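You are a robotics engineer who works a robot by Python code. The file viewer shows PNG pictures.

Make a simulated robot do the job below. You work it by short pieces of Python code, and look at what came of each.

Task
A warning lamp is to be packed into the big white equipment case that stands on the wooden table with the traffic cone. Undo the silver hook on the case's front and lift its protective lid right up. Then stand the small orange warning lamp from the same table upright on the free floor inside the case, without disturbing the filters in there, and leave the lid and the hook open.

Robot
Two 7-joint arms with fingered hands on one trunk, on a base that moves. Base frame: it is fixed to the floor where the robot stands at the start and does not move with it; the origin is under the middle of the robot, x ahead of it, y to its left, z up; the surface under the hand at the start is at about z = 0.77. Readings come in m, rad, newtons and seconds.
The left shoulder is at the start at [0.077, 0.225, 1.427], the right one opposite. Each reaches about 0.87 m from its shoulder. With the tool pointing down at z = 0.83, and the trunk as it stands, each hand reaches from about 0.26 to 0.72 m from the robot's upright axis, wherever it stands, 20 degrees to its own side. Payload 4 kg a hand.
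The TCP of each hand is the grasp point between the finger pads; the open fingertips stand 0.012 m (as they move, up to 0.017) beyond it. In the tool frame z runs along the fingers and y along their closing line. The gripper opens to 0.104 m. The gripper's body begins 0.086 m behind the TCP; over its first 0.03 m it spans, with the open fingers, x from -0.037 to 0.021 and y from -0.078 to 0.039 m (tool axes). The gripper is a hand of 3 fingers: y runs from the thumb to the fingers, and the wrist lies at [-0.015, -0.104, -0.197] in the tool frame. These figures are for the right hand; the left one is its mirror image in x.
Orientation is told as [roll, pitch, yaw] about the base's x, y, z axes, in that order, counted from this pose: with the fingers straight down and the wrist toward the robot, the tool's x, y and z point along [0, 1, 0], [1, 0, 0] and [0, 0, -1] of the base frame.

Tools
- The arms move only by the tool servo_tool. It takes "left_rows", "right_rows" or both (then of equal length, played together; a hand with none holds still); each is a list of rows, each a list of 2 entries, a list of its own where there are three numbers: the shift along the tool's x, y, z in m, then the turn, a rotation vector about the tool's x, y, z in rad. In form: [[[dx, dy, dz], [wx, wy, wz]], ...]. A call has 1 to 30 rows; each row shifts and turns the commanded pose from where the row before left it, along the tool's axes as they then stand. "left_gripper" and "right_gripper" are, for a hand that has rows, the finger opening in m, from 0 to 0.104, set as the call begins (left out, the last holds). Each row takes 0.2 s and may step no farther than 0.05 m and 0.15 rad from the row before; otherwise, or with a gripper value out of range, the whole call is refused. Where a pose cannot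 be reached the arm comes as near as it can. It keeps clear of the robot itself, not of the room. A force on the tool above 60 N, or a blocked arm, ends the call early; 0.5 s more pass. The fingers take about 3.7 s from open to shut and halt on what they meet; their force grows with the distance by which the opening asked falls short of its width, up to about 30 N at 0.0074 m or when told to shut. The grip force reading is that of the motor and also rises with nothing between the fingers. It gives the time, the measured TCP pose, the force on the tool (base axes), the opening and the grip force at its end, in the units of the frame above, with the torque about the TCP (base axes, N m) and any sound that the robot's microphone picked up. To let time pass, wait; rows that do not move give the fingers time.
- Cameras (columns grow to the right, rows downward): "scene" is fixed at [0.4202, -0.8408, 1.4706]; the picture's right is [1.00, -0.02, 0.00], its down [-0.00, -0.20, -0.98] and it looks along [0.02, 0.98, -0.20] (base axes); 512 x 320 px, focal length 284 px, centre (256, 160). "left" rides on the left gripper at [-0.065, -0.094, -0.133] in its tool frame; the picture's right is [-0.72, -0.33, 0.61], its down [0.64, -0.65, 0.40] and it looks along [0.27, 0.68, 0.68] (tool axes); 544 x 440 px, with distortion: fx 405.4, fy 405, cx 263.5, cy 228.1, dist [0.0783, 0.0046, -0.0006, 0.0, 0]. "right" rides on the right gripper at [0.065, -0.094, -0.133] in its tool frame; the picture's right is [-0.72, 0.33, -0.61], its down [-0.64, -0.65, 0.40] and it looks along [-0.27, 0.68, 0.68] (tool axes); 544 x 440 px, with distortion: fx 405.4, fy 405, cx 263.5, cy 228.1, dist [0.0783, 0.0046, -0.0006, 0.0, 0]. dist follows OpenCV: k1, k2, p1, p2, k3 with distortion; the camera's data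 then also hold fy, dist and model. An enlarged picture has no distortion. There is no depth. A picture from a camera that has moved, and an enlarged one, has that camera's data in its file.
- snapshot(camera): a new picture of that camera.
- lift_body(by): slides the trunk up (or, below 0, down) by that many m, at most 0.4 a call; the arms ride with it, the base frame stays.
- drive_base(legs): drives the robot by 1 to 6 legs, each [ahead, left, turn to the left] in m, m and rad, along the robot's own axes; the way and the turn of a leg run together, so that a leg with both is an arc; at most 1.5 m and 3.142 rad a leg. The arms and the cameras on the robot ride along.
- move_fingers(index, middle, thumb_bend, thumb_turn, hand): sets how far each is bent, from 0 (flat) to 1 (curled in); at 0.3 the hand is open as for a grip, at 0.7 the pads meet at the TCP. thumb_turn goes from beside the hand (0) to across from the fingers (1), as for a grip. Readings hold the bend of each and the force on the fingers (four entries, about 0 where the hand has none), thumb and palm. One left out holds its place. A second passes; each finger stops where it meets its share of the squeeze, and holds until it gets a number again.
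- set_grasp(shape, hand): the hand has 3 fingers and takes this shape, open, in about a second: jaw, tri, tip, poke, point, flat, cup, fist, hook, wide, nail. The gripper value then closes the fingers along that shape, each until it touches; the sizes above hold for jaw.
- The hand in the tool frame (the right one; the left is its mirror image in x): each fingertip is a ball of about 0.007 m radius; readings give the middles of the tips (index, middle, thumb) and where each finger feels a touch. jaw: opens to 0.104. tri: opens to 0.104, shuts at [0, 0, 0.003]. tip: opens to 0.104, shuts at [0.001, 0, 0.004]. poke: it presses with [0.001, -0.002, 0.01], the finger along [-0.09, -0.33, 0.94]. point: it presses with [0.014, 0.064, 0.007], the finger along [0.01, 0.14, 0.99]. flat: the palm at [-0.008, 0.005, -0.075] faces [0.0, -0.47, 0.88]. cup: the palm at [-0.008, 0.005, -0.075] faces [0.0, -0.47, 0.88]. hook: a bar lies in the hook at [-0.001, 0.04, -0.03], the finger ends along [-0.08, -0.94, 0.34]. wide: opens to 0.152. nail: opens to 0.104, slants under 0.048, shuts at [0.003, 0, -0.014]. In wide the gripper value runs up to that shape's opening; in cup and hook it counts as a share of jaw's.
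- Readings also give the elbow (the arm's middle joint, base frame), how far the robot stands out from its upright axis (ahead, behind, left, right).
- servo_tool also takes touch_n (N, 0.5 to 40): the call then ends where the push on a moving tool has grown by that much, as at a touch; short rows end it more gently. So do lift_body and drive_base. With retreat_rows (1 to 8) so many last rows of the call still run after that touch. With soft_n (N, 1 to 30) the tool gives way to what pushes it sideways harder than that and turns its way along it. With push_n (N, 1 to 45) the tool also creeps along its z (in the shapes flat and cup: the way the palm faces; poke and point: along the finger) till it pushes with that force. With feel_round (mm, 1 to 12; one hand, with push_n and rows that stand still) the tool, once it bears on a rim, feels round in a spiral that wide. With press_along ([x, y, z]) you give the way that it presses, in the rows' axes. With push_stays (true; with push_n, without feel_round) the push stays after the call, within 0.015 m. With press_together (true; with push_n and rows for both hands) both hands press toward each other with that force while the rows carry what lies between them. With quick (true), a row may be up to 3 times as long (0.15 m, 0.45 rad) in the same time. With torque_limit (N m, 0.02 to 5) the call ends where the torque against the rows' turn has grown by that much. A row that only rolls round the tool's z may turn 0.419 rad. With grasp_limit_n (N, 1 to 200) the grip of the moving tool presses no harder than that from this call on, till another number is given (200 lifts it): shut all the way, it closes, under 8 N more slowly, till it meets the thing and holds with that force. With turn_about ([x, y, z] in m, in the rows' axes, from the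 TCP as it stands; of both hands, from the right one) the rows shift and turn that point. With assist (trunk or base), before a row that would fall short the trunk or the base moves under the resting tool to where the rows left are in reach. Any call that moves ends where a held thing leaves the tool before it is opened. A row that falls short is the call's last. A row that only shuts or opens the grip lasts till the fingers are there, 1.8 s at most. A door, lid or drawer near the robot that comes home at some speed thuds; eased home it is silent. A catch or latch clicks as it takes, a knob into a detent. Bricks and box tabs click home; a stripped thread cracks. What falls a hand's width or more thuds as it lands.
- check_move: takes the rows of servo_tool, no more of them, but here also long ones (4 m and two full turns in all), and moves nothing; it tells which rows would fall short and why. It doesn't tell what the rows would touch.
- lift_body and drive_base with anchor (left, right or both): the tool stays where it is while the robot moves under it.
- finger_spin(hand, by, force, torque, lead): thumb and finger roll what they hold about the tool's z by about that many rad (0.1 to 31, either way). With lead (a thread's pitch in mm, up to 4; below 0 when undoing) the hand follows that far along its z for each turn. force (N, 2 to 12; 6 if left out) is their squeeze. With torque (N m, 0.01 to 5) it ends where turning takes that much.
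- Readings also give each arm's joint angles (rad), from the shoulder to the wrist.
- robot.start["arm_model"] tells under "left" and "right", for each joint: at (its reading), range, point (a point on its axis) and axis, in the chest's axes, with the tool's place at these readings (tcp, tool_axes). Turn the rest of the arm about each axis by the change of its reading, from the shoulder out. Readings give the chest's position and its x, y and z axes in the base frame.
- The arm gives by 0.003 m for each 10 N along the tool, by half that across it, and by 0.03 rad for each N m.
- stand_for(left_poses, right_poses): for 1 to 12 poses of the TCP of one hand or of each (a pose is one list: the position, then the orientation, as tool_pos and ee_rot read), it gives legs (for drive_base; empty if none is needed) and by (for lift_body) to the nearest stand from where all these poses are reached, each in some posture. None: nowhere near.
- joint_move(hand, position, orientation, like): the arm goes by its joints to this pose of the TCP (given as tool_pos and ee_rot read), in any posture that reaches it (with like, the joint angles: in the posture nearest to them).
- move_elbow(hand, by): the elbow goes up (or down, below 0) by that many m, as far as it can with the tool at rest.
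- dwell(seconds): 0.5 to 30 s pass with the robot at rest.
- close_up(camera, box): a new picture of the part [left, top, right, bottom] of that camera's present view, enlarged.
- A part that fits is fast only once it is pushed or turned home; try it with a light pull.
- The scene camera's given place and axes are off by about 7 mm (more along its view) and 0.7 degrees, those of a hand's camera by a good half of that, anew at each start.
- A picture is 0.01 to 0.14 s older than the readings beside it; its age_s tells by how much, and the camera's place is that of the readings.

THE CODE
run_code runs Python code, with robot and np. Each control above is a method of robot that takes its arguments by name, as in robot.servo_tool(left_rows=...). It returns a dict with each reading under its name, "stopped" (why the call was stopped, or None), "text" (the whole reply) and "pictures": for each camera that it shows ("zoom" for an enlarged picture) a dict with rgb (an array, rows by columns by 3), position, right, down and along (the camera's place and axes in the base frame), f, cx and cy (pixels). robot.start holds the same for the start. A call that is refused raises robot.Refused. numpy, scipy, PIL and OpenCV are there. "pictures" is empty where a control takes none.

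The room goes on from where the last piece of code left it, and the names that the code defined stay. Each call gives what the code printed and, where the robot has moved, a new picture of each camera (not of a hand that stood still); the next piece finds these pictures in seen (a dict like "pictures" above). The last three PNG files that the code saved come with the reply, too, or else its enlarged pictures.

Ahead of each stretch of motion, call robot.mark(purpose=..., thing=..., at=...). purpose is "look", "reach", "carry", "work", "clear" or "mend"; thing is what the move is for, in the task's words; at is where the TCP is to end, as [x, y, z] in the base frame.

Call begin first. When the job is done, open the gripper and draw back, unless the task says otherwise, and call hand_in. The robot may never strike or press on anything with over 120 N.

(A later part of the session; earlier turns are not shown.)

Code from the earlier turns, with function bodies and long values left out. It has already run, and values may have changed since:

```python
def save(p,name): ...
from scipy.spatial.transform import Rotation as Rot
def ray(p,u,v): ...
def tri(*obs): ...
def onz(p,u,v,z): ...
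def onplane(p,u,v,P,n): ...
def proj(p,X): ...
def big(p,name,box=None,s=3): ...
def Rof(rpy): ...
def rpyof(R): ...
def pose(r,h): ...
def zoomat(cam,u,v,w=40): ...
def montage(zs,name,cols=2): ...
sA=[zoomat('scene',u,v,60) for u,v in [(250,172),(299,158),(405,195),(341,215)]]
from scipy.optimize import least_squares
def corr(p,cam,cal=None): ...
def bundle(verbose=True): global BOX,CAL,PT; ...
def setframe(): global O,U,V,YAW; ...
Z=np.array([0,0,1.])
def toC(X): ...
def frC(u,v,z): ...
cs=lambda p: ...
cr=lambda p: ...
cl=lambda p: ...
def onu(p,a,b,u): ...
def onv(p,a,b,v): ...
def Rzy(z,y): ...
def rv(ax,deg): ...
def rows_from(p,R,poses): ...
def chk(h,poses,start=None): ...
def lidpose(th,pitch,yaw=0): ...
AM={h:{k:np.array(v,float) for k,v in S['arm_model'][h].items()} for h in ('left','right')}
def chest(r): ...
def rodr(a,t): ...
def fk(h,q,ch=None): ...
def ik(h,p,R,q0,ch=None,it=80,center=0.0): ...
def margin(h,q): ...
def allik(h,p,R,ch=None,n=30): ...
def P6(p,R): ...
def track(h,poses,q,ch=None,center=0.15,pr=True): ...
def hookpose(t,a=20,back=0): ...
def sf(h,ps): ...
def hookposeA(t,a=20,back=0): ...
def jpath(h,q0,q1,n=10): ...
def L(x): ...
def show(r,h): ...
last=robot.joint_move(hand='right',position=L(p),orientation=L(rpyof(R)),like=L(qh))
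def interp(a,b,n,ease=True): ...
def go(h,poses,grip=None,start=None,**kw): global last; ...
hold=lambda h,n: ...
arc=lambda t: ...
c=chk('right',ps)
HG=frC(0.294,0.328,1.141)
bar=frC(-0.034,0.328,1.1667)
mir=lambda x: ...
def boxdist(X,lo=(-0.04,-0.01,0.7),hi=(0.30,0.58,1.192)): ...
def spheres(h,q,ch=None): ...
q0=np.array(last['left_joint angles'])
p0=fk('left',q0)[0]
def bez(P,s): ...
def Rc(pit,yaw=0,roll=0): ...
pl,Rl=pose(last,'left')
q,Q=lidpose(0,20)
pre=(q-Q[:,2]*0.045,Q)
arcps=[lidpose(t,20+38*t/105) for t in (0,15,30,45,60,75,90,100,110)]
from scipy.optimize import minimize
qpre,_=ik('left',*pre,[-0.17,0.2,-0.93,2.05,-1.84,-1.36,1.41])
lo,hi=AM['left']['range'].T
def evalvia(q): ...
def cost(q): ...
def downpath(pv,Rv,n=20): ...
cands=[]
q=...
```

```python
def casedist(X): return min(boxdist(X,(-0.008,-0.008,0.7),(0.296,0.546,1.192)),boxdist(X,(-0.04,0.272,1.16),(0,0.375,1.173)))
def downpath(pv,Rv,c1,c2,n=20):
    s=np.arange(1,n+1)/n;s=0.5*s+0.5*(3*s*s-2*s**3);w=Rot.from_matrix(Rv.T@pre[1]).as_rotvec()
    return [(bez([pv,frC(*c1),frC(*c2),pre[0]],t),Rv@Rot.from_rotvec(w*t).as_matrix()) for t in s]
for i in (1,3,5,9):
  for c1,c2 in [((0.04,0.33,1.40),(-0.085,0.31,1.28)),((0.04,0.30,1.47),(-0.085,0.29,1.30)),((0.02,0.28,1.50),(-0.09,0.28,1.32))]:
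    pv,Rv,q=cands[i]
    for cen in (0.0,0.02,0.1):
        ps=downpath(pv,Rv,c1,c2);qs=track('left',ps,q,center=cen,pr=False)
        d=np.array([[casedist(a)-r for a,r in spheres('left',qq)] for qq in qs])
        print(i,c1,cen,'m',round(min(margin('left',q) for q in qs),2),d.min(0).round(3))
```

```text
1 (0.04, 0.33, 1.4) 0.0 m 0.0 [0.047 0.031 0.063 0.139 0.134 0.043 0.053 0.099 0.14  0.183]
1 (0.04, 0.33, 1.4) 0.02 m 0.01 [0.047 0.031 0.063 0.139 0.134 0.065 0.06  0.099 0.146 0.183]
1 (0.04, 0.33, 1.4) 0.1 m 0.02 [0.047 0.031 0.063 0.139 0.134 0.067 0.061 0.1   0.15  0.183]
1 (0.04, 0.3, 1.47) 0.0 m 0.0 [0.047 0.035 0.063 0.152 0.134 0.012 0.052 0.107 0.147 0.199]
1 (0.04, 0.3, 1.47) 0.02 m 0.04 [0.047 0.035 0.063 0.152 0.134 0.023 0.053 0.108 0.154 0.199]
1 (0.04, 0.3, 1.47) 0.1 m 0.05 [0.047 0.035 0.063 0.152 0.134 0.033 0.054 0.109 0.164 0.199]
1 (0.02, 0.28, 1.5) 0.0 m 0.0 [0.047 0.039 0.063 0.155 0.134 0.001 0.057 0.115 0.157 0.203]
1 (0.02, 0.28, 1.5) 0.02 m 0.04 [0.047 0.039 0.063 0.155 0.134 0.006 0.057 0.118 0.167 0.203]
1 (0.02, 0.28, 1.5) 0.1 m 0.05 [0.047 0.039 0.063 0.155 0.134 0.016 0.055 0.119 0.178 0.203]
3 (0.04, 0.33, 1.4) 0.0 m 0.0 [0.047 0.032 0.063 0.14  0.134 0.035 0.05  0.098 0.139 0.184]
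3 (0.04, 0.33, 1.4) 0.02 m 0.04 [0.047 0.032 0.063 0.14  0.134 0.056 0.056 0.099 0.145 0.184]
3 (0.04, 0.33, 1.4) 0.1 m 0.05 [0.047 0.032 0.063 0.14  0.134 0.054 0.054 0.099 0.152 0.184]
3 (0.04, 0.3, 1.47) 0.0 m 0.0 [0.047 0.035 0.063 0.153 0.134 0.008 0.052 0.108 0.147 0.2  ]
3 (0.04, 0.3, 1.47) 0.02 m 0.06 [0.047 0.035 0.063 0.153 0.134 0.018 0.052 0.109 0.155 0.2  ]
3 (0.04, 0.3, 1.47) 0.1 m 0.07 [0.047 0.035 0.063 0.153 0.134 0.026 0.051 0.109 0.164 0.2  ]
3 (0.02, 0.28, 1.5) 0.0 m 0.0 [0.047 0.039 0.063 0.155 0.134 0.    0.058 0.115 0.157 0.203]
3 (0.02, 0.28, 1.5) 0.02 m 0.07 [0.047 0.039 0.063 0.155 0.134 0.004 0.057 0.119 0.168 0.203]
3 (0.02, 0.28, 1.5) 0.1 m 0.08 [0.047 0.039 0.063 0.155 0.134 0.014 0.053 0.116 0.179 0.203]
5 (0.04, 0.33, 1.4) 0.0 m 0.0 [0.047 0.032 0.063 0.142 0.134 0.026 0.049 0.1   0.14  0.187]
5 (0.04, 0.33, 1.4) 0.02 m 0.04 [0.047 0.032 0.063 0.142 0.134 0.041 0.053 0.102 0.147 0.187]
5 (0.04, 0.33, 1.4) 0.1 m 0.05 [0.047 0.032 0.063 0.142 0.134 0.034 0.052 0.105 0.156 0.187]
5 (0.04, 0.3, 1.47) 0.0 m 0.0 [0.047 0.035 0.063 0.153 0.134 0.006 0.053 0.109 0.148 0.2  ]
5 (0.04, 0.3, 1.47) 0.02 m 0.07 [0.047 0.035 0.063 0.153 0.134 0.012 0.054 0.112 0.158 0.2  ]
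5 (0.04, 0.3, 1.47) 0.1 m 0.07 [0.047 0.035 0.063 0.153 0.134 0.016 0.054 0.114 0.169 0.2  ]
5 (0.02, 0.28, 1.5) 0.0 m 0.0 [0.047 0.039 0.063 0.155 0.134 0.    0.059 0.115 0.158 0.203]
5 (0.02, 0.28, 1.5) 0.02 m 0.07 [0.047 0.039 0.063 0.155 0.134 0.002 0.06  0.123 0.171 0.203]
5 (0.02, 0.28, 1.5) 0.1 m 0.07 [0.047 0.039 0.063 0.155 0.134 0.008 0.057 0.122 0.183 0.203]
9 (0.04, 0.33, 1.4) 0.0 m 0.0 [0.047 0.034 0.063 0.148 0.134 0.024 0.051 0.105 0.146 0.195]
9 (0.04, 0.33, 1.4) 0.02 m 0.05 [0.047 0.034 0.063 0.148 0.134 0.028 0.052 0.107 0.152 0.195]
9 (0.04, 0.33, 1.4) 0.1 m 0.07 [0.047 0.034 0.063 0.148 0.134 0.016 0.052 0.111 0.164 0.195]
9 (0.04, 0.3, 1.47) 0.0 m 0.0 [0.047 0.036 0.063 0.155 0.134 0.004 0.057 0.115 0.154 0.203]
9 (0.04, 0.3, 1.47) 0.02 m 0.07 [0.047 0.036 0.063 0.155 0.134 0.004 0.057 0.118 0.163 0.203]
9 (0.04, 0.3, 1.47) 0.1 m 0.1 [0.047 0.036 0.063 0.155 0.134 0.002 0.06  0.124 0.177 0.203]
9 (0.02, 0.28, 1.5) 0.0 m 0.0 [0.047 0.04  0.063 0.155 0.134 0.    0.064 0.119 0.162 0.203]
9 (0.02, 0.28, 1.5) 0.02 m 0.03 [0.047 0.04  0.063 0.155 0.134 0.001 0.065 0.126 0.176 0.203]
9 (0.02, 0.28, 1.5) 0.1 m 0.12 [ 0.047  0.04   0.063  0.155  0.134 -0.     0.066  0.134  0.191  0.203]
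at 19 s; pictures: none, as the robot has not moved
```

```python
cp,cR=chest(last)
def liddist(X,th):
    Xl=HG+rv(V,-th)@(X-HG)
    return min(boxdist(X,(-0.008,-0.008,0.7),(0.296,0.546,1.142)),boxdist(Xl,(-0.008,-0.008,1.142),(0.296,0.546,1.192)))
for dz in (0,0.09):
  ch=(cp+Z*dz,cR);print('dz',dz)
  for i in (1,3,5):
    pv,Rv,q=cands[i];pv=pv+Z*dz
    for c1,c2 in [((0.04,0.33,1.40),(-0.085,0.31,1.28)),((0.10,0.33,1.42),(-0.085,0.32,1.29)),((0.14,0.35,1.38),(-0.085,0.325,1.29))]:
      for cen in (0.02,0.1):
        ps=downpath(pv,Rv,c1,c2);qs=track('left',ps,q,ch,center=cen,pr=False)
        d=np.array([[casedist(a)-r for a,r in spheres('left',qq,ch)] for qq in qs])
        print(i,c1,cen,'m',round(min(margin('left',q) for q in qs),2),d.min(0).round(3))
  ths=np.arange(0,111,10)
  for cen in (0.02,0.1):
    qs2=track('left',[lidpose(t,20+38*t/105) for t in ths],qs[-1],ch,center=cen,pr=(cen==0.02))
    print(np.array([[liddist(a,t)-r for a,r in spheres('left',qq,ch)] for qq,t in zip(qs2,ths)]).min(0).round(3))
```

```text
dz 0
1 (0.04, 0.33, 1.4) 0.02 m 0.01 [0.047 0.031 0.063 0.139 0.134 0.065 0.06  0.099 0.146 0.183]
1 (0.04, 0.33, 1.4) 0.1 m 0.02 [0.047 0.031 0.063 0.139 0.134 0.067 0.061 0.1   0.15  0.183]
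1 (0.1, 0.33, 1.42) 0.02 m 0.06 [0.047 0.028 0.063 0.131 0.132 0.063 0.056 0.093 0.138 0.173]
1 (0.1, 0.33, 1.42) 0.1 m 0.07 [0.047 0.028 0.063 0.131 0.132 0.065 0.056 0.093 0.141 0.173]
1 (0.14, 0.35, 1.38) 0.02 m 0.09 [0.047 0.023 0.063 0.114 0.119 0.088 0.064 0.084 0.121 0.152]
1 (0.14, 0.35, 1.38) 0.1 m 0.1 [0.047 0.023 0.063 0.114 0.119 0.086 0.062 0.083 0.123 0.152]
3 (0.04, 0.33, 1.4) 0.02 m 0.04 [0.047 0.032 0.063 0.14  0.134 0.056 0.056 0.099 0.145 0.184]
3 (0.04, 0.33, 1.4) 0.1 m 0.05 [0.047 0.032 0.063 0.14  0.134 0.054 0.054 0.099 0.152 0.184]
3 (0.1, 0.33, 1.42) 0.02 m 0.09 [0.047 0.028 0.063 0.132 0.132 0.055 0.052 0.092 0.137 0.174]
3 (0.1, 0.33, 1.42) 0.1 m 0.1 [0.047 0.028 0.063 0.132 0.132 0.052 0.052 0.093 0.142 0.173]
3 (0.14, 0.35, 1.38) 0.02 m 0.11 [0.047 0.023 0.063 0.114 0.12  0.078 0.057 0.082 0.121 0.152]
3 (0.14, 0.35, 1.38) 0.1 m 0.12 [0.047 0.023 0.063 0.114 0.119 0.071 0.054 0.084 0.124 0.152]
5 (0.04, 0.33, 1.4) 0.02 m 0.04 [0.047 0.032 0.063 0.142 0.134 0.041 0.053 0.102 0.147 0.187]
5 (0.04, 0.33, 1.4) 0.1 m 0.05 [0.047 0.032 0.063 0.142 0.134 0.034 0.052 0.105 0.156 0.187]
5 (0.1, 0.33, 1.42) 0.02 m 0.08 [0.047 0.029 0.063 0.133 0.133 0.044 0.049 0.095 0.138 0.176]
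5 (0.1, 0.33, 1.42) 0.1 m 0.08 [0.047 0.029 0.063 0.133 0.133 0.036 0.05  0.1   0.145 0.176]
5 (0.14, 0.35, 1.38) 0.02 m 0.08 [0.047 0.023 0.063 0.116 0.121 0.067 0.053 0.084 0.125 0.155]
5 (0.14, 0.35, 1.38) 0.1 m 0.08 [0.047 0.023 0.063 0.116 0.121 0.051 0.049 0.089 0.13  0.155]
   [-0.11  0.23 -0.85  1.98 -1.76 -1.33  1.47] m 0.53 e 0.0 elb [-0.32  0.66  1.11] wr [-0.25  0.34  1.13]
   [-0.09  0.18 -0.79  2.16 -1.63 -1.25  1.22] m 0.35 e 0.0 elb [-0.32  0.64  1.11] wr [-0.24  0.34  1.2 ]
   [-0.02  0.09 -0.7   2.28 -1.45 -1.21  0.95] m 0.23 e 0.0 elb [-0.31  0.6   1.11] wr [-0.22  0.34  1.27]
   [ 0.11 -0.01 -0.57  2.34 -1.25 -1.24  0.69] m 0.17 e 0.0 elb [-0.29  0.56  1.11] wr [-0.2   0.34  1.34]
   [ 0.31 -0.07 -0.39  2.33 -1.06 -1.31  0.48] m 0.18 e 0.0 elb [-0.24  0.51  1.13] wr [-0.16  0.34  1.39]
   [ 0.52 -0.09 -0.2   2.25 -0.9  -1.38  0.35] m 0.26 e 0.0 elb [-0.2   0.47  1.16] wr [-0.11  0.34  1.45]
   [ 0.7  -0.05 -0.03  2.12 -0.77 -1.43  0.28] m 0.35 e 0.0 elb [-0.15  0.45  1.2 ] wr [-0.06  0.34  1.49]
   [ 0.85  0.01  0.1   1.94 -0.66 -1.43  0.26] m 0.41 e 0.0 elb [-0.11  0.44  1.24] wr [-0.    0.34  1.52]
   [ 0.98  0.08  0.2   1.72 -0.58 -1.39  0.27] m 0.48 e 0.0 elb [-0.08  0.44  1.27] wr [0.06 0.34 1.54]
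   [ 1.09  0.15  0.27  1.47 -0.52 -1.31  0.29] m 0.55 e 0.0 elb [-0.06  0.44  1.31] wr [0.12 0.34 1.56]
   [ 1.21  0.23  0.32  1.16 -0.48 -1.2   0.33] m 0.63 e 0.0 elb [-0.04  0.45  1.35] wr [0.18 0.34 1.56]
   [ 1.37  0.33  0.35  0.72 -0.48 -1.01  0.4 ] m 0.68 e 0.0 elb [-0.02  0.46  1.42] wr [0.24 0.34 1.55]
[ 0.014 -0.005  0.027  0.104  0.085  0.067  0.108  0.156  0.168  0.152]
[ 0.014 -0.005  0.027  0.104  0.085  0.058  0.101  0.15   0.164  0.152]
dz 0.09
1 (0.04, 0.33, 1.4) 0.02 m 0.03 [0.047 0.032 0.063 0.142 0.134 0.127 0.12  0.145 0.173 0.188]
1 (0.04, 0.33, 1.4) 0.1 m 0.04 [0.047 0.032 0.063 0.142 0.134 0.12  0.122 0.152 0.185 0.188]
1 (0.1, 0.33, 1.42) 0.02 m 0.09 [0.047 0.029 0.063 0.134 0.133 0.126 0.115 0.136 0.164 0.178]
1 (0.1, 0.33, 1.42) 0.1 m 0.09 [0.047 0.029 0.063 0.134 0.133 0.12  0.115 0.144 0.174 0.178]
1 (0.14, 0.35, 1.38) 0.02 m 0.12 [0.047 0.023 0.063 0.119 0.122 0.144 0.12  0.127 0.15  0.16 ]
1 (0.14, 0.35, 1.38) 0.1 m 0.13 [0.047 0.023 0.063 0.119 0.122 0.136 0.119 0.134 0.157 0.16 ]
3 (0.04, 0.33, 1.4) 0.02 m 0.06 [0.047 0.032 0.063 0.143 0.134 0.116 0.114 0.144 0.172 0.189]
3 (0.04, 0.33, 1.4) 0.1 m 0.06 [0.047 0.032 0.063 0.143 0.134 0.102 0.115 0.153 0.185 0.189]
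3 (0.1, 0.33, 1.42) 0.02 m 0.1 [0.047 0.029 0.063 0.134 0.133 0.115 0.11  0.136 0.163 0.179]
3 (0.1, 0.33, 1.42) 0.1 m 0.1 [0.047 0.029 0.063 0.134 0.133 0.103 0.109 0.145 0.173 0.179]
3 (0.14, 0.35, 1.38) 0.02 m 0.11 [0.047 0.023 0.063 0.119 0.123 0.133 0.114 0.126 0.15  0.16 ]
3 (0.14, 0.35, 1.38) 0.1 m 0.11 [0.047 0.023 0.063 0.119 0.123 0.118 0.111 0.134 0.158 0.16 ]
5 (0.04, 0.33, 1.4) 0.02 m 0.05 [0.047 0.032 0.063 0.144 0.134 0.103 0.111 0.146 0.173 0.191]
5 (0.04, 0.33, 1.4) 0.1 m 0.06 [0.047 0.032 0.063 0.144 0.134 0.086 0.112 0.159 0.187 0.191]
5 (0.1, 0.33, 1.42) 0.02 m 0.07 [0.047 0.029 0.063 0.136 0.133 0.106 0.107 0.137 0.164 0.181]
5 (0.1, 0.33, 1.42) 0.1 m 0.08 [0.047 0.029 0.063 0.136 0.133 0.085 0.109 0.151 0.175 0.181]
5 (0.14, 0.35, 1.38) 0.02 m 0.08 [0.047 0.024 0.063 0.121 0.123 0.123 0.11  0.127 0.152 0.163]
5 (0.14, 0.35, 1.38) 0.1 m 0.08 [0.047 0.024 0.063 0.121 0.123 0.097 0.109 0.14  0.161 0.163]
   [-0.09  0.22 -0.87  1.69 -1.82 -1.41  1.74] m 0.6 e 0.0 elb [-0.32  0.65  1.2 ] wr [-0.25  0.34  1.13]
   [-0.11  0.22 -0.82  1.92 -1.71 -1.31  1.52] m 0.6 e 0.0 elb [-0.32  0.65  1.2 ] wr [-0.24  0.34  1.2 ]
   [-0.09  0.18 -0.74  2.09 -1.56 -1.23  1.28] m 0.43 e 0.0 elb [-0.32  0.64  1.2 ] wr [-0.22  0.34  1.27]
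   [-0.02  0.12 -0.63  2.2  -1.37 -1.2   1.03] m 0.32 e 0.0 elb [-0.3   0.61  1.2 ] wr [-0.2   0.34  1.34]
   [ 0.12  0.06 -0.49  2.24 -1.15 -1.21  0.8 ] m 0.27 e 0.0 elb [-0.27  0.57  1.2 ] wr [-0.16  0.34  1.39]
   [ 0.29  0.03 -0.32  2.21 -0.95 -1.27  0.62] m 0.3 e 0.0 elb [-0.23  0.54  1.22] wr [-0.11  0.34  1.45]
   [ 0.46  0.04 -0.17  2.11 -0.79 -1.32  0.52] m 0.4 e 0.0 elb [-0.18  0.51  1.24] wr [-0.06  0.34  1.49]
   [ 0.62  0.08 -0.04  1.96 -0.65 -1.33  0.47] m 0.48 e 0.0 elb [-0.14  0.5   1.27] wr [-0.    0.34  1.52]
   [ 0.76  0.13  0.06  1.76 -0.55 -1.3   0.45] m 0.54 e 0.0 elb [-0.1   0.49  1.31] wr [0.06 0.34 1.54]
   [ 0.88  0.2   0.13  1.52 -0.47 -1.24  0.45] m 0.6 e 0.0 elb [-0.07  0.48  1.34] wr [0.12 0.34 1.56]
   [ 1.01  0.26  0.18  1.22 -0.42 -1.13  0.47] m 0.66 e 0.0 elb [-0.05  0.48  1.39] wr [0.18 0.34 1.56]
   [ 1.18  0.33  0.21  0.81 -0.4  -0.96  0.52] m 0.73 e 0.0 elb [-0.03  0.48  1.44] wr [0.24 0.34 1.55]
[ 0.014 -0.005  0.027  0.104  0.085  0.112  0.148  0.187  0.174  0.152]
[ 0.014 -0.005  0.027  0.104  0.085  0.106  0.144  0.184  0.172  0.152]
at 19 s; pictures: none, as the robot has not moved
```

```python
pv,Rv,q=cands[1]
robot.mark(purpose='reach',thing='protective lid',at=L(lidpose(0,20)[0]))
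last=robot.joint_move(hand='left',position=L(pv),orientation=L(rpyof(Rv)),like=L(q));show(last,'left')
pv,Rv=pose(last,'left')
ps=downpath(pv,Rv,(0.13,0.35,1.39),(-0.095,0.325,1.29),n=20)
c=chk('left',ps+arcps);print(c['text'])
ok=True
for cen in (0.0,0.02,0.1):
    qs=track('left',ps,last['left_joint angles'],center=cen,pr=False)
    d=np.array([[casedist(a)-r for a,r in spheres('left',qq)] for qq in qs]).min(0);print(d.round(3));ok&=d[2:].min()>0.04
print(max(np.linalg.norm(r[0]) for r in rows_from(pv,Rv,ps)))
if ok and c['text'].startswith('every row'):
    go('left',ps,grip=0.045)
```

```text
Traceback (most recent call last):
  File "code28", line 4, in <module>
    last=robot.joint_move(hand='left',position=L(pv),orientation=L(rpyof(Rv)),like=L(q));show(last,'left')
Refused: it found no way there; nothing moved
at 19 s; pictures: scene
```

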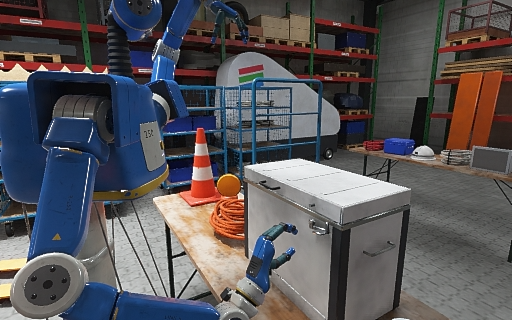

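```python
c2s=[]
for (u,v,z,pit) in [(0.22,0.5,1.52,20),(0.24,0.48,1.50,25),(0.22,0.48,1.50,40),(0.18,0.48,1.50,55),(0.26,0.5,1.52,35),(0.14,0.5,1.50,70)]:
  for seed in ([0.32,0.89,0.47,2.36,0.07,-1.22,0.59],[0.4,1.3,0.0,2.2,0.3,-1.3,1.1]):
    pv=frC(u,v,z);Rv=Rc(pit);q,e=ik('left',pv,Rv,seed)
    ps=downpath(pv,Rv,(0.13,0.35,1.39),(-0.095,0.325,1.29));qs=track('left',ps,q,center=0.03,pr=False)
    d=np.array([[casedist(a)-r for a,r in spheres('left',qq)] for qq in qs]).min(0)
    c2s.append((pv,Rv,q))
    print(len(c2s)-1,(u,v,z,pit),q.round(2),np.round(evalvia(q)[:3],3),round(min(margin('left',q) for q in qs),2),d[2:].min().round(3),sf('left',[(pv,Rv)]))
print(sf('left',[cands[1][:2]]), chk('left',[cands[1][:2]])['text'])
```

```text
0 (0.22, 0.5, 1.52, 20) [ 0.47  0.78  0.12  2.22 -0.29 -1.18  0.72] [0.11  0.073 0.013] 0.11 0.058 ([], 0.0)
1 (0.22, 0.5, 1.52, 20) [ 0.47  1.25 -0.12  2.22 -0.21 -1.3   1.2 ] [0.126 0.18  0.004] 0.1 0.063 ([], 0.0)
2 (0.24, 0.48, 1.5, 25) [ 0.53  0.77  0.05  2.14 -0.27 -1.23  0.73] [0.133 0.06  0.01 ] 0.12 0.049 ([], 0.0)
3 (0.24, 0.48, 1.5, 25) [ 0.57  1.22 -0.23  2.15 -0.16 -1.32  1.18] [0.145 0.168 0.003] 0.11 0.058 ([], 0.0)
4 (0.22, 0.48, 1.5, 40) [ 0.67  0.88  0.04  2.15  0.02 -1.56  0.69] [0.129 0.085 0.007] 0.08 0.05 ([], 0.0)
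5 (0.22, 0.48, 1.5, 40) [ 0.72  1.28 -0.22  2.16  0.23 -1.51  1.09] [0.126 0.203 0.001] 0.06 0.054 ([], 0.0)
6 (0.18, 0.48, 1.5, 55) [ 0.83  0.94  0.03  2.15  0.27 -1.89  0.69] [0.13  0.113 0.004] 0.01 0.036 ([], 0.0)
7 (0.18, 0.48, 1.5, 55) [ 0.87  1.3  -0.2   2.15  0.56 -1.74  1.04] [0.115 0.221 0.   ] 0.0 0.04 ([], 0.0)
8 (0.26, 0.5, 1.52, 35) [ 0.65  0.9   0.08  2.04  0.01 -1.37  0.67] [0.117 0.094 0.005] 0.09 0.051 ([], 0.0)
9 (0.26, 0.5, 1.52, 35) [ 0.68  1.29 -0.18  2.04  0.16 -1.34  1.07] [0.118 0.206 0.   ] 0.08 0.055 ([], 0.0)
10 (0.14, 0.5, 1.5, 70) [ 0.93  1.23 -0.06  2.1   0.79 -2.01  0.94] [0.105 0.209 0.   ] 0.0 0.058 ([], 0.0)
11 (0.14, 0.5, 1.5, 70) [ 0.95  1.37 -0.16  2.1   0.9  -1.91  1.04] [0.097 0.247 0.   ] 0.0 0.058 ([], 0.0)
([], 0.0) every row is in reach
left fingertips at the last pose, as now bent (base frame): [[0.585, 0.392, 1.606], [0.578, 0.408, 1.606], [0.547, 0.377, 1.496]]
at 19 s; pictures: scene
```

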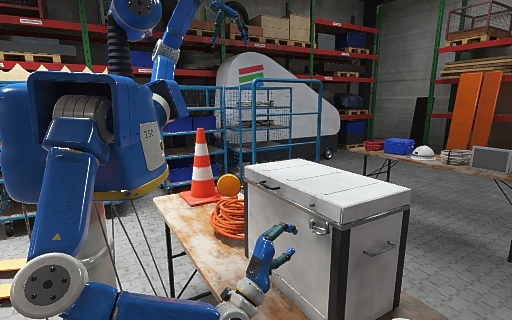

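```python
for i in (1,3,0,9,2,8,5):
    pv,Rv,q=c2s[i]
    try:
        last=robot.joint_move(hand='left',position=L(pv),orientation=L(rpyof(Rv)),like=L(q));print(i);show(last,'left');break
    except robot.Refused as e: print(i,e)
else: raise SystemExit
pv,Rv=pose(last,'left')
ps=downpath(pv,Rv,(0.13,0.35,1.39),(-0.095,0.325,1.29),n=20)
c=chk('left',ps+arcps);print(c['text'])
for cen in (0.0,0.02,0.1):
    qs=track('left',ps,last['left_joint angles'],center=cen,pr=False)
    d=np.array([[casedist(a)-r for a,r in spheres('left',qq)] for qq in qs]).min(0);print(d.round(3))
print(max(np.linalg.norm(r[0]) for r in rows_from(pv,Rv,ps)))
```

```text
1 it found no way there; nothing moved
3
t 23.1 stopped None | left C [0.2391 0.48   1.5   ] rpy [-0.008, -1.133, 0.523] F [0.0, -0.7, 0.6] T [0.02, 0.0, 0.03] open 0.1035 gf 0.0 ff [0.0, 0.1, 0.0, 0.1, 0.1, 0.0] q [1.175, 1.635, -1.051, 2.194, -0.021, -1.379, 1.682] elb [-0.08  0.8   1.51] chest [0.0029, 0.0017, 1.4261]
every row is in reach
left fingertips at the last pose, as now bent (base frame): [[0.917, 0.382, 1.462], [0.91, 0.397, 1.462], [0.826, 0.337, 1.404]]
[0.047 0.028 0.063 0.12  0.126 0.044 0.047 0.087 0.127 0.157]
[0.047 0.028 0.063 0.12  0.126 0.053 0.05  0.086 0.128 0.157]
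[0.047 0.028 0.063 0.12  0.126 0.079 0.057 0.081 0.121 0.157]
0.03457681790931253
at 23 s; pictures: scene, left
```

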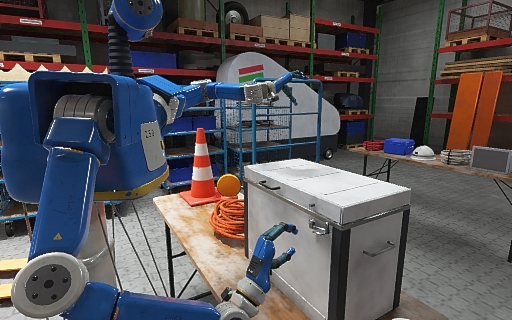

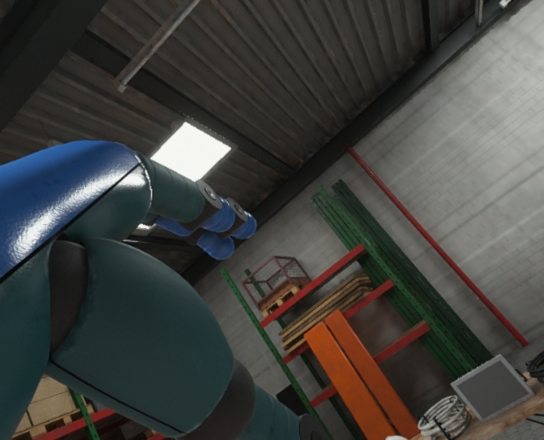

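```python
go('left',ps,grip=0.04)
za=robot.close_up(camera='scene',box=[225,160,295,205])['pictures']['zoom']
zb=robot.close_up(camera='left',box=[250,230,500,435])['pictures']['zoom']
p,R=pose(last,'left');print(last['left_fingertips'])
for t in last['left_fingertips']: print(proj(cs(za),p+R@np.array(t)),proj(cl(zb),p+R@np.array(t)))
for n in ('hL','hR'): print(n,proj(cs(za),PT[n]),proj(cl(zb),PT[n]))
print('bar',proj(cs(za),bar),proj(cl(zb),bar))
```

```text
t 28.1 stopped None | left C [-0.0701  0.328   1.1804] rpy [0.009, -1.217, 0.511] F [-0.4, 0.0, -0.9] T [0.01, 0.02, 0.04] open 0.0403 gf 0.2 ff [0.0, 0.0, 0.0, 0.1, 0.0, 0.0] q [0.103, 0.38, -1.138, 2.066, -1.642, -1.689, 1.342] elb [-0.24  0.66  1.12] chest [0.0003, -0.0012, 1.4266]
    left joints allow a turn about the tool's z of [1.396, -1.047]
[[-0.0055, 0.0273, 0.004], [0.011, 0.0275, 0.0036], [-0.0004, -0.0265, 0.0031]]
[260.2449 116.0164] [36.5429 86.4056]
[242.3894 107.8412] [-19.0345 131.1568]
[220.7519 217.7458] [112.7548 324.8895]
hL [295.7272 152.9988] [ 71.6113 326.8596]
hR [397.1903 198.0647] [360.1824 108.467 ]
bar [293.6658 180.5992] [155.2488 244.3123]
at 28 s; pictures: scene, left, 137_zoom.png, 138_zoom.png
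```

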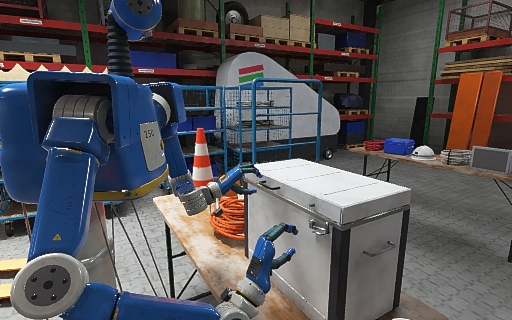

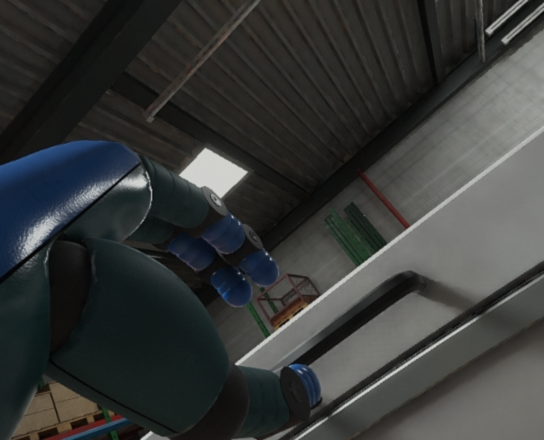

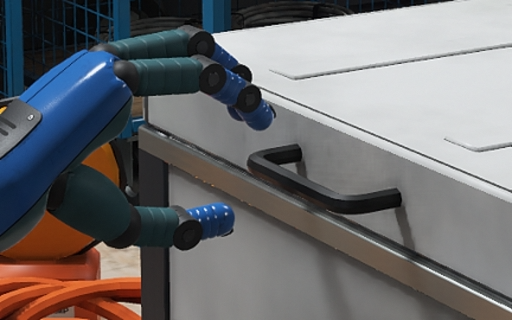

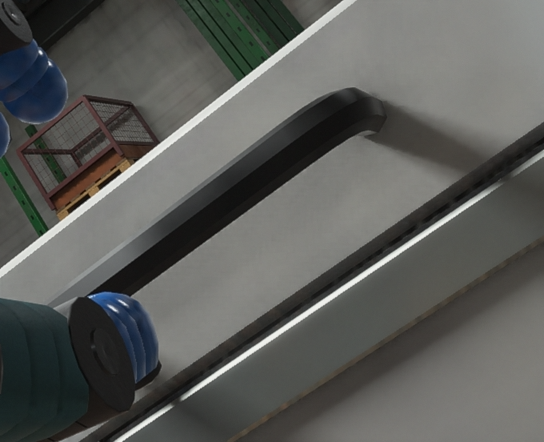

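```python
g=lidpose(0,20);g=(g[0]-g[1][:,2]*0.001,g[1])
go('left',interp(pose(last,'left'),g,7),grip=0.024)
go('left',hold('left',3),grip=0.0,grasp_limit_n=22)
print(last['left_fingertips'])
za=robot.close_up(camera='scene',box=[235,165,295,203])['pictures']['zoom']
```

```text
t 29.9 stopped None | left C [-0.0304  0.3282  1.1642] rpy [-0.002, -1.226, 0.52] F [-0.2, 0.2, 0.1] T [0.0, 0.02, 0.07] open 0.0235 gf 0.1 ff [0.0, 0.0, 0.0, 0.0, 0.0, 0.0] q [0.131, 0.417, -1.07, 1.998, -1.574, -1.648, 1.435] elb [-0.23  0.66  1.13] chest [0.0005, -0.0009, 1.4266]
    left joints allow a turn about the tool's z of [5.236, -1.396]
t 31.6 stopped None | left C [-0.0294  0.3295  1.1619] rpy [-0.005, -1.222, 0.524] F [5.0, -0.2, -0.4] T [0.01, 0.01, 0.04] open 0.0 gf 22.1 ff [14.2, 0.0, 0.0, 0.1, 22.2, 0.0] q [0.131, 0.417, -1.068, 1.993, -1.571, -1.646, 1.44] elb [-0.23  0.66  1.13] chest [0.0054, 0.0013, 1.4241]
    left_mean force [0.71, 0.61, -0.17]
    left_touch [[-0.0053, 0.0047, -0.003], None, [0.0003, 0.0006, -0.0022]]
    right_mean force [-0.13, -0.01, 0.09]
    left joints allow a turn about the tool's z of [5.236, -1.396]
[[-0.007, 0.005, 0.0028], [0.0099, 0.0006, 0.0026], [0.0003, -0.0026, 0.0031]]
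at 32 s; pictures: scene, left, 142_zoom.png
```

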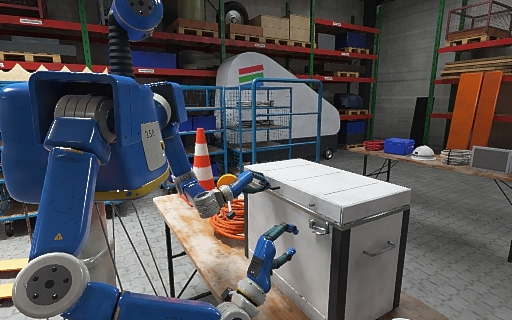

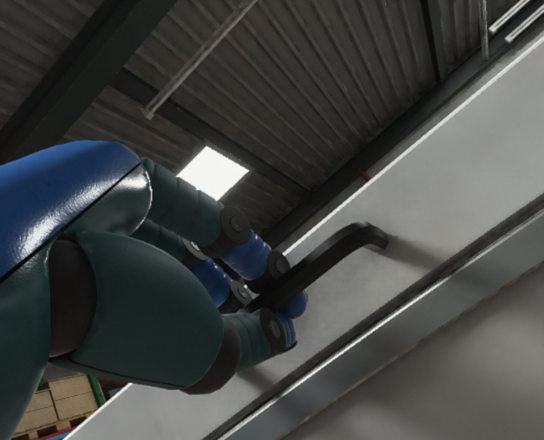

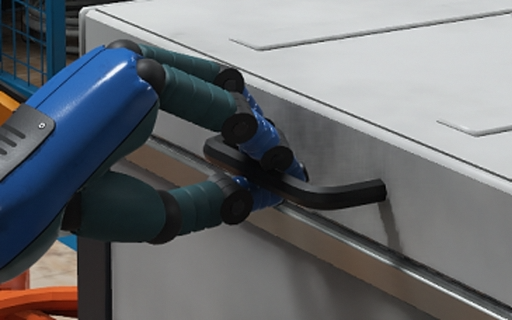

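```python
pg,Rg=pose(last,'left')
HG=frC(0.296,0.328,1.141)
def lidp(th,dp=None):
    if dp is None: dp=38*th/105
    return HG+rv(V,th)@(bar-HG)+rv(V,dp)@(pg-bar),rv(V,dp)@Rg
robot.mark(purpose='work',thing='protective lid',at=L(lidp(100)[0]))
ths=[0.7,2,4,6.5,9.5,13,16.5,20,23.5,27,30.5,34,37.5,40.5,43,45]
ps=[lidp(t) for t in ths];print(chk('left',ps)['text'])
go('left',ps)
print(last['left_fingertips'])
za=robot.close_up(camera='scene',box=[230,95,430,240])['pictures']['zoom']
```

```text
every row is in reach
left fingertips at the last pose, as now bent (base frame): [[0.571, 0.185, 1.392], [0.561, 0.197, 1.389], [0.563, 0.187, 1.386]]
t 35.3 stopped None | left C [0.0857 0.3284 1.3846] rpy [0.009, -0.936, 0.509] F [3.3, 2.0, -7.7] T [0.0, 0.02, 0.0] open 0.0 gf 22.6 ff [0.0, 0.0, 0.0, 0.1, 0.0, 0.1] q [0.557, 0.288, -0.459, 2.321, -0.822, -1.676, 0.639] elb [-0.12  0.55  1.18] chest [0.0071, 0.0016, 1.4247]
    left joints allow a turn about the tool's z of [5.411, -1.222]
[[-0.0019, 0.0054, 0.0034], [0.0098, 0.0012, 0.0019], [0.0008, -0.0017, 0.0016]]
at 35 s; pictures: scene, left, 146_zoom.png
```

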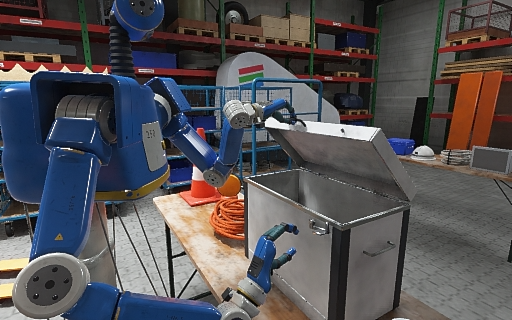

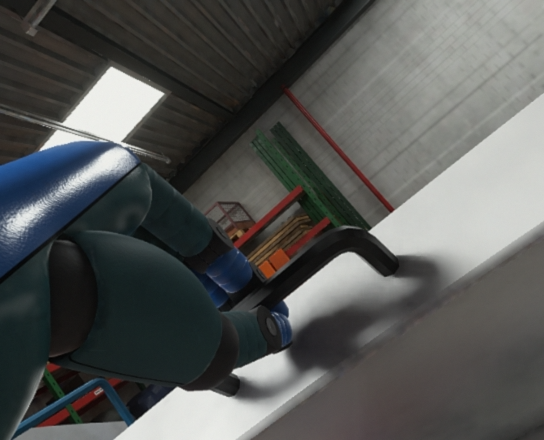

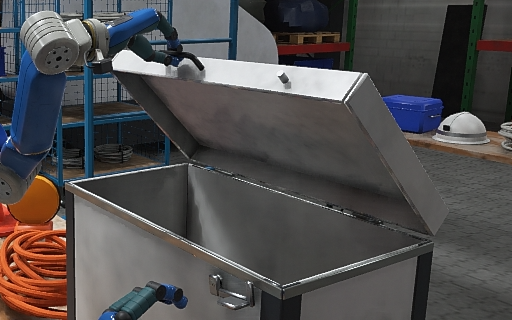

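```python
zc=robot.close_up(camera='scene',box=[360,118,400,143])['pictures']['zoom']
zd=robot.close_up(camera='scene',box=[388,184,428,209])['pictures']['zoom']
montage([zc,zd],'m1.png')
A=np.array([onv(cs(sA[3]),266,246,-0.005),onv(cs(sA[3]),270,100,-0.005),onv(cs(sA[2]),306,114,-0.005),onv(cs(sA[2]),298,237,-0.005)])[:,[0,2]]
B=np.array([onv(cs(za),*p,-0.005) for p in [(343,101),(367,73),(449,211),(433,236)]])[:,[0,2]]
print(A,B)
def hingefit(A,B):
    def f(x):
        c,s=np.cos(x[2]),np.sin(x[2]);return ((A-x[:2])@np.array([[c,-s],[s,c]])+x[:2]-B).ravel()
    s=least_squares(f,[0.29,1.14,0.8]);return s.x[:2],np.degrees(s.x[2]),np.abs(s.fun).max()
print(hingefit(A,B))
```

```text
m1.png cell 512 320
[[-0.0036  1.1422]
 [-0.0059  1.1905]
 [ 0.291   1.1913]
 [ 0.2949  1.1433]] [[0.0781 1.3585]
 [0.1178 1.3896]
 [0.3283 1.1801]
 [0.2955 1.1483]]
(array([0.2985, 1.1443]), np.float64(44.83516018854133), np.float64(0.004714913315910299))
at 35 s; pictures: m1.png
```

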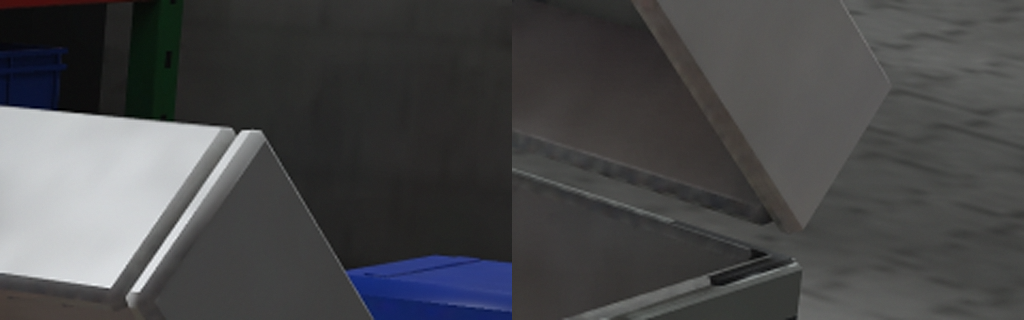

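```python
A=np.array([onv(cs(sA[3]),268,246,-0.005),onv(cs(sA[3]),274,101,-0.005),onv(cs(sA[2]),308,115,-0.005),onv(cs(sA[2]),298,237,-0.005)])[:,[0,2]]
B=np.array([onv(cs(zc),133,306,-0.005),onv(cs(zc),261,131,-0.005),onv(cs(zd),380,84,-0.005),onv(cs(zd),290,230,-0.005)])[:,[0,2]]
print(A,B,hingefit(A,B))
l3=seen['left'];p,R=pose(last,'left')
print('hR now',onv(cl(l3),390,270,0.277), toC(HG+rv(V,45)@(PT['hR']-HG)))
print(last['robot x, y, heading'],toC(lidp(45)[0]),toC(p))
```

```text
[[-0.0027  1.142 ]
 [-0.0042  1.1898]
 [ 0.2924  1.1907]
 [ 0.2949  1.1433]] [[0.0823 1.3553]
 [0.1182 1.3893]
 [0.3295 1.1802]
 [0.2979 1.1478]] (array([0.3001, 1.1418]), np.float64(44.58524805930902), np.float64(0.002266520564881566))
hR now [0.0952 0.277  1.3706] [0.1004 0.277  1.3735]
[0.0016, -0.0014, 0.001] [0.0839 0.3295 1.3866] [0.0857 0.3284 1.3846]
at 35 s; pictures: none, as the robot has not moved
```

```python
HG=frC(0.298,0.328,1.1405)
ps=[lidp(t) for t in (46.5,49,52,55.5,59,62.5,66,69.5,73,76,78.5,80)]
go('left',ps)
def lidstate():
    p,R=pose(last,'left');b=p+R@(Rg.T@(bar-pg));d=toC(b)-toC(HG);d0=toC(bar)-toC(HG)
    th=np.degrees(np.arctan2(d[2],-d[0])-np.arctan2(d0[2],-d0[0]));rad=(b-HG)/np.linalg.norm(b-HG);tan=np.cross(V,rad);F=np.array(last['left_contact_force'])
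    print('angle',round(th,1),'Frad',round(F@rad,1),'Ftan',round(F@tan,1));return th,F
th,F=lidstate()
if last['stopped'] is None and np.linalg.norm(F)<16:
    ps=[lidp(t) for t in np.arange(82,111,2.0)];c=chk('left',ps);print(c['text'])
    go('left',ps,touch_n=7);th,F=lidstate()
za=robot.close_up(camera='scene',box=[230,70,450,240])['pictures']['zoom']
```

```text
t 38.1 stopped None | left C [0.2693 0.329  1.4649] rpy [-0.007, -0.707, 0.52] F [1.3, 0.4, -21.2] T [-0.03, -0.05, -0.01] open 0.0 gf 22.7 ff [16.6, 12.2, 0.0, 0.0, 29.0, 0.0] q [0.963, 0.335, -0.019, 1.751, -0.379, -1.538, 0.483] elb [-0.04  0.5   1.28] chest [0.0091, 0.001, 1.4254]
    left_touch [[-0.0016, 0.004, -0.0027], [0.0087, 0.0029, -0.0021], [-0.0002, -0.0017, -0.0029]]
    left joints allow a turn about the tool's z of [3.665, -2.618]
angle 80.2 Frad -21.2 Ftan -0.6
at 38 s; pictures: scene, left, 151_zoom.png
```

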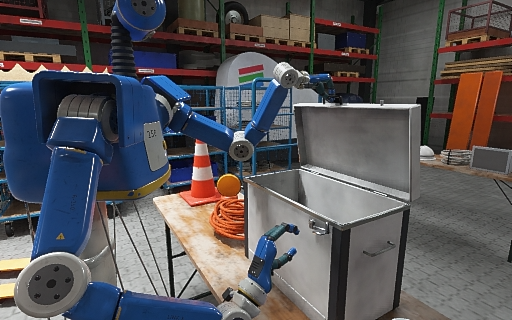

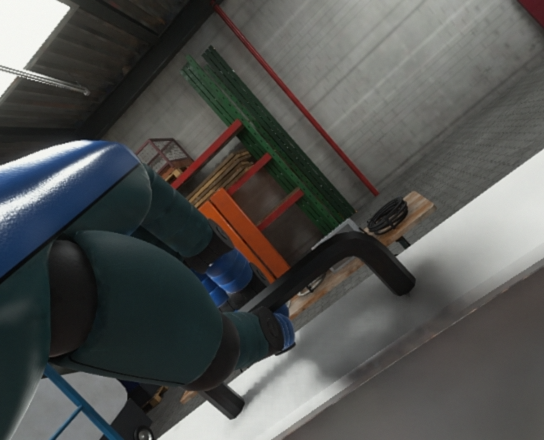

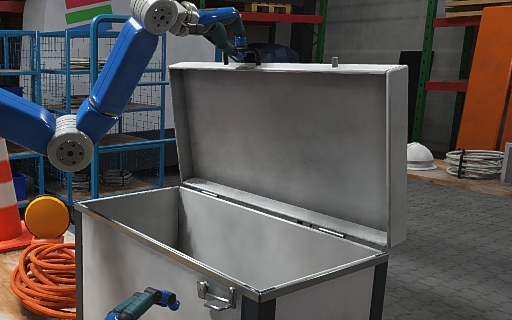

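```python
def lidrel(dth,dr,k=38/105):
    p,R=pose(last,'left');b=p+R@(Rg.T@(bar-pg));rad=(b-HG)/np.linalg.norm(b-HG)
    return HG+rv(V,dth)@(b+rad*dr-HG)+rv(V,k*dth)@(p-b),rv(V,k*dth)@R
go('left',[lidrel(t,r) for t,r in ((1.2,-0.002),(3,-0.004),(4.8,-0.005),(6,-0.005))]);th,F=lidstate()
if last['stopped'] is None and np.linalg.norm(F)<12:
    ps=[lidrel(t,-0.00006*t) for t in np.arange(2,112-th,2.0)];c=chk('left',ps);print(c['text'])
    go('left',ps,touch_n=7);th,F=lidstate()
za=robot.close_up(camera='scene',box=[230,70,450,240])['pictures']['zoom']
```

```text
t 40.0 stopped None | left C [0.2981 0.3283 1.4662] rpy [-0.007, -0.679, 0.521] F [0.8, 1.3, -23.0] T [-0.03, -0.03, -0.05] open 0.0 gf 22.2 ff [16.5, 12.3, 0.0, 0.1, 29.0, 0.0] q [1.016, 0.349, 0.012, 1.63, -0.347, -1.485, 0.48] elb [-0.04  0.5   1.3 ] chest [0.0109, 0.003, 1.4257]
    left_touch [[-0.0023, 0.0039, -0.0029], [0.0078, 0.0031, -0.0025], [0.0002, -0.0022, -0.0045]]
    left joints allow a turn about the tool's z of [2.618, -1.92]
angle 85.3 Frad -23.0 Ftan 1.2
at 40 s; pictures: scene, left, 154_zoom.png
```

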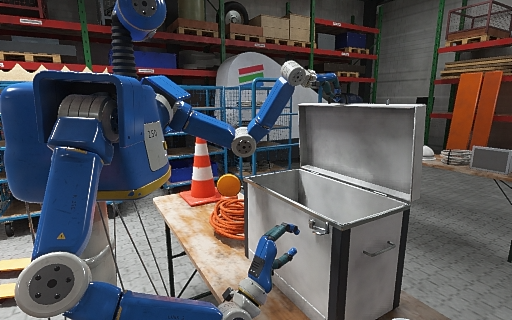

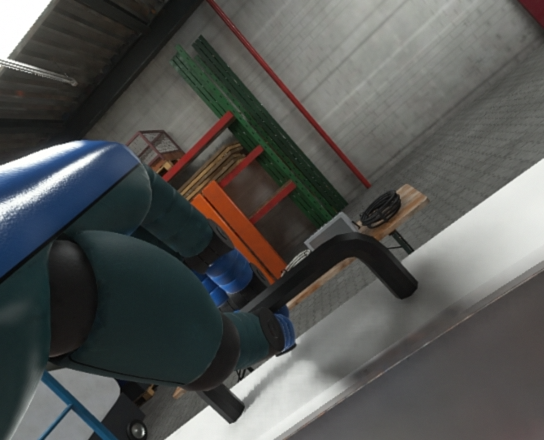

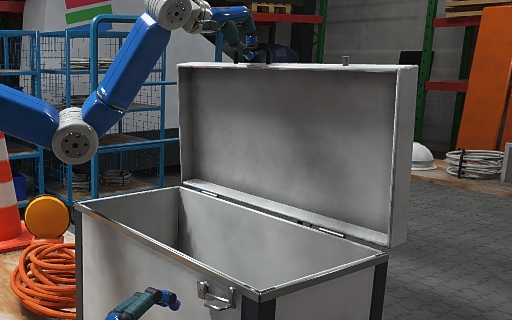

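```python
go('left',[lidrel(t,r) for t,r in ((0.7,-0.002),(1.8,-0.004),(3,-0.0055),(4,-0.006))]);th,F=lidstate()
print(last['chest axes'],last['left_fingertips'])
if last['stopped'] is None and np.linalg.norm(F)<10:
    ps=[lidrel(t,-0.00006*t) for t in np.arange(2,112-th,2.0)];c=chk('left',ps);print(c['text'])
    go('left',ps,touch_n=7);th,F=lidstate()
za=robot.close_up(camera='scene',box=[230,70,450,240])['pictures']['zoom']
```

```text
t 41.1 stopped None | left C [0.3182 0.3295 1.4651] rpy [-0.004, -0.66, 0.522] F [-0.8, 0.3, -15.1] T [-0.02, -0.06, -0.03] open 0.0 gf 21.7 ff [16.5, 10.7, 0.0, 0.0, 26.1, 0.0] q [1.051, 0.358, 0.028, 1.527, -0.333, -1.438, 0.483] elb [-0.03  0.5   1.31] chest [0.007, 0.0009, 1.4251]
    left_touch [[-0.0021, 0.0039, -0.0024], [0.0068, 0.0023, -0.002], [-0.0001, -0.0011, -0.0034]]
    left joints allow a turn about the tool's z of [2.269, -1.571]
angle 88.8 Frad -15.1 Ftan 0.3
[[1.0, 0.0001, -0.0055], [-0.0001, 1.0, -0.0012], [0.0055, 0.0012, 1.0]] [[-0.0019, 0.0047, 0.0028], [0.01, 0.001, 0.0024], [0.0, -0.0039, 0.0032]]
at 41 s; pictures: scene, left, 157_zoom.png
```

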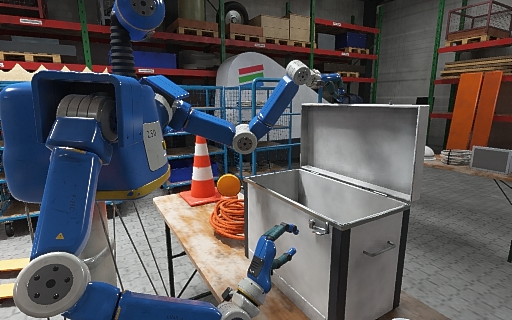

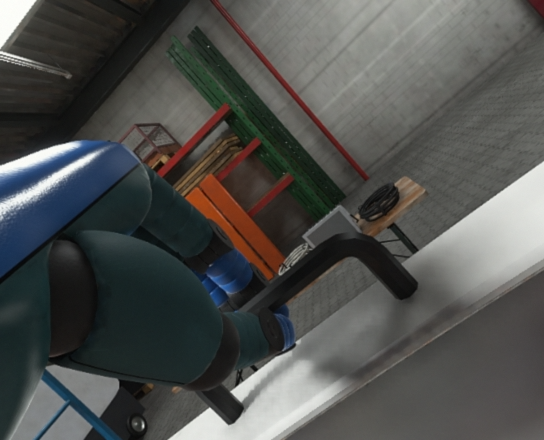

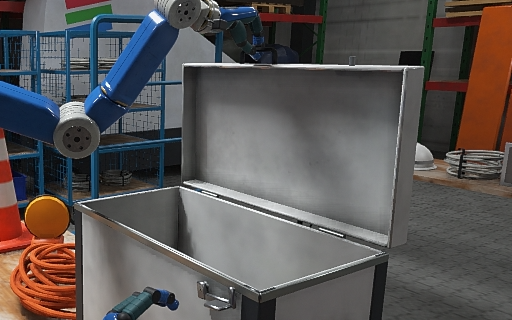

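```python
ps=[lidrel(t,-min(0.006,0.0007*t)) for t in np.arange(2,113-th,2.0)];c=chk('left',ps);print(c['text'])
go('left',ps,touch_n=8);th,F=lidstate()
za=robot.close_up(camera='scene',box=[230,70,450,240])['pictures']['zoom']
```

```text
every row is in reach
left fingertips at the last pose, as now bent (base frame): [[0.889, 0.371, 1.421], [0.88, 0.379, 1.419], [0.882, 0.369, 1.417]]
t 42.9 stopped stopped in row 3 (left hand): the force on the tool changed by as much as was asked; the commanded pose now lies on the row's line, as far along as the tool got | left C [0.3392 0.3282 1.4627] rpy [-0.009, -0.637, 0.523] F [-0.9, 1.3, -7.5] T [-0.03, 0.0, -0.06] open 0.0 gf 22.5 ff [0.1, 0.0, 0.0, 0.0, 0.0, 0.0] q [1.087, 0.37, 0.047, 1.415, -0.311, -1.381, 0.485] elb [-0.03  0.5   1.32] chest [0.0044, 0.0002, 1.4268]
    left joints allow a turn about the tool's z of [1.92, -1.396]
    stopped in row 3 (left hand) the force on the tool changed by as much as was asked; the commanded pose now lies on the row's line, as far along as the tool got
angle 92.4 Frad -7.5 Ftan 0.8
at 43 s; pictures: scene, left, 161_zoom.png
```

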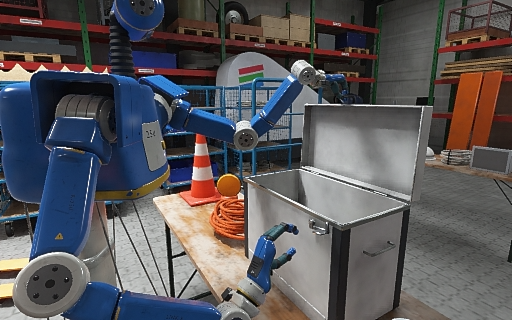

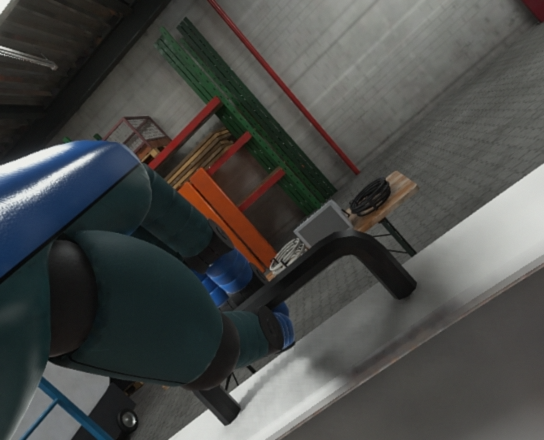

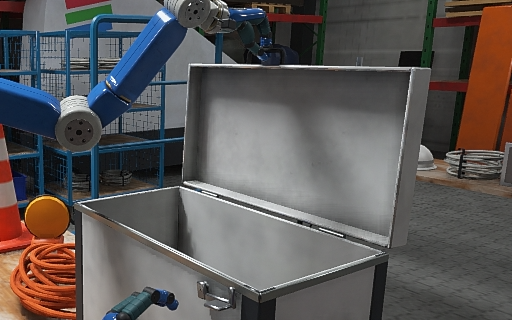

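```python
ps=[lidrel(t,-0.0001*t) for t in np.arange(2,113-th,2.0)];c=chk('left',ps);print(c['text'])
go('left',ps,touch_n=9);th,F=lidstate()
za=robot.close_up(camera='scene',box=[230,70,450,240])['pictures']['zoom']
```

```text
every row is in reach
left fingertips at the last pose, as now bent (base frame): [[0.89, 0.371, 1.422], [0.881, 0.38, 1.421], [0.883, 0.369, 1.419]]
t 47.0 stopped stopped in row 8 (left hand): the force on the tool changed by as much as was asked; the commanded pose now lies on the row's line, as far along as the tool got | left C [0.413  0.3278 1.44  ] rpy [-0.01, -0.552, 0.518] F [-0.8, -1.2, -1.3] T [-0.02, 0.0, 0.03] open 0.0 gf 21.3 ff [0.0, 0.0, 0.0, 0.0, 2.3, 0.1] q [1.255, 0.412, 0.084, 0.951, -0.264, -1.157, 0.499] elb [-0.02  0.49  1.38] chest [0.0024, -0.0018, 1.4261]
    left_touch [None, None, [-0.0013, -0.0036, -0.019]]
    left joints allow a turn about the tool's z of [1.222, -0.698]
    stopped in row 8 (left hand) the force on the tool changed by as much as was asked; the commanded pose now lies on the row's line, as far along as the tool got
angle 106.0 Frad -1.7 Ftan -0.8
at 47 s; pictures: scene, left, 165_zoom.png
```

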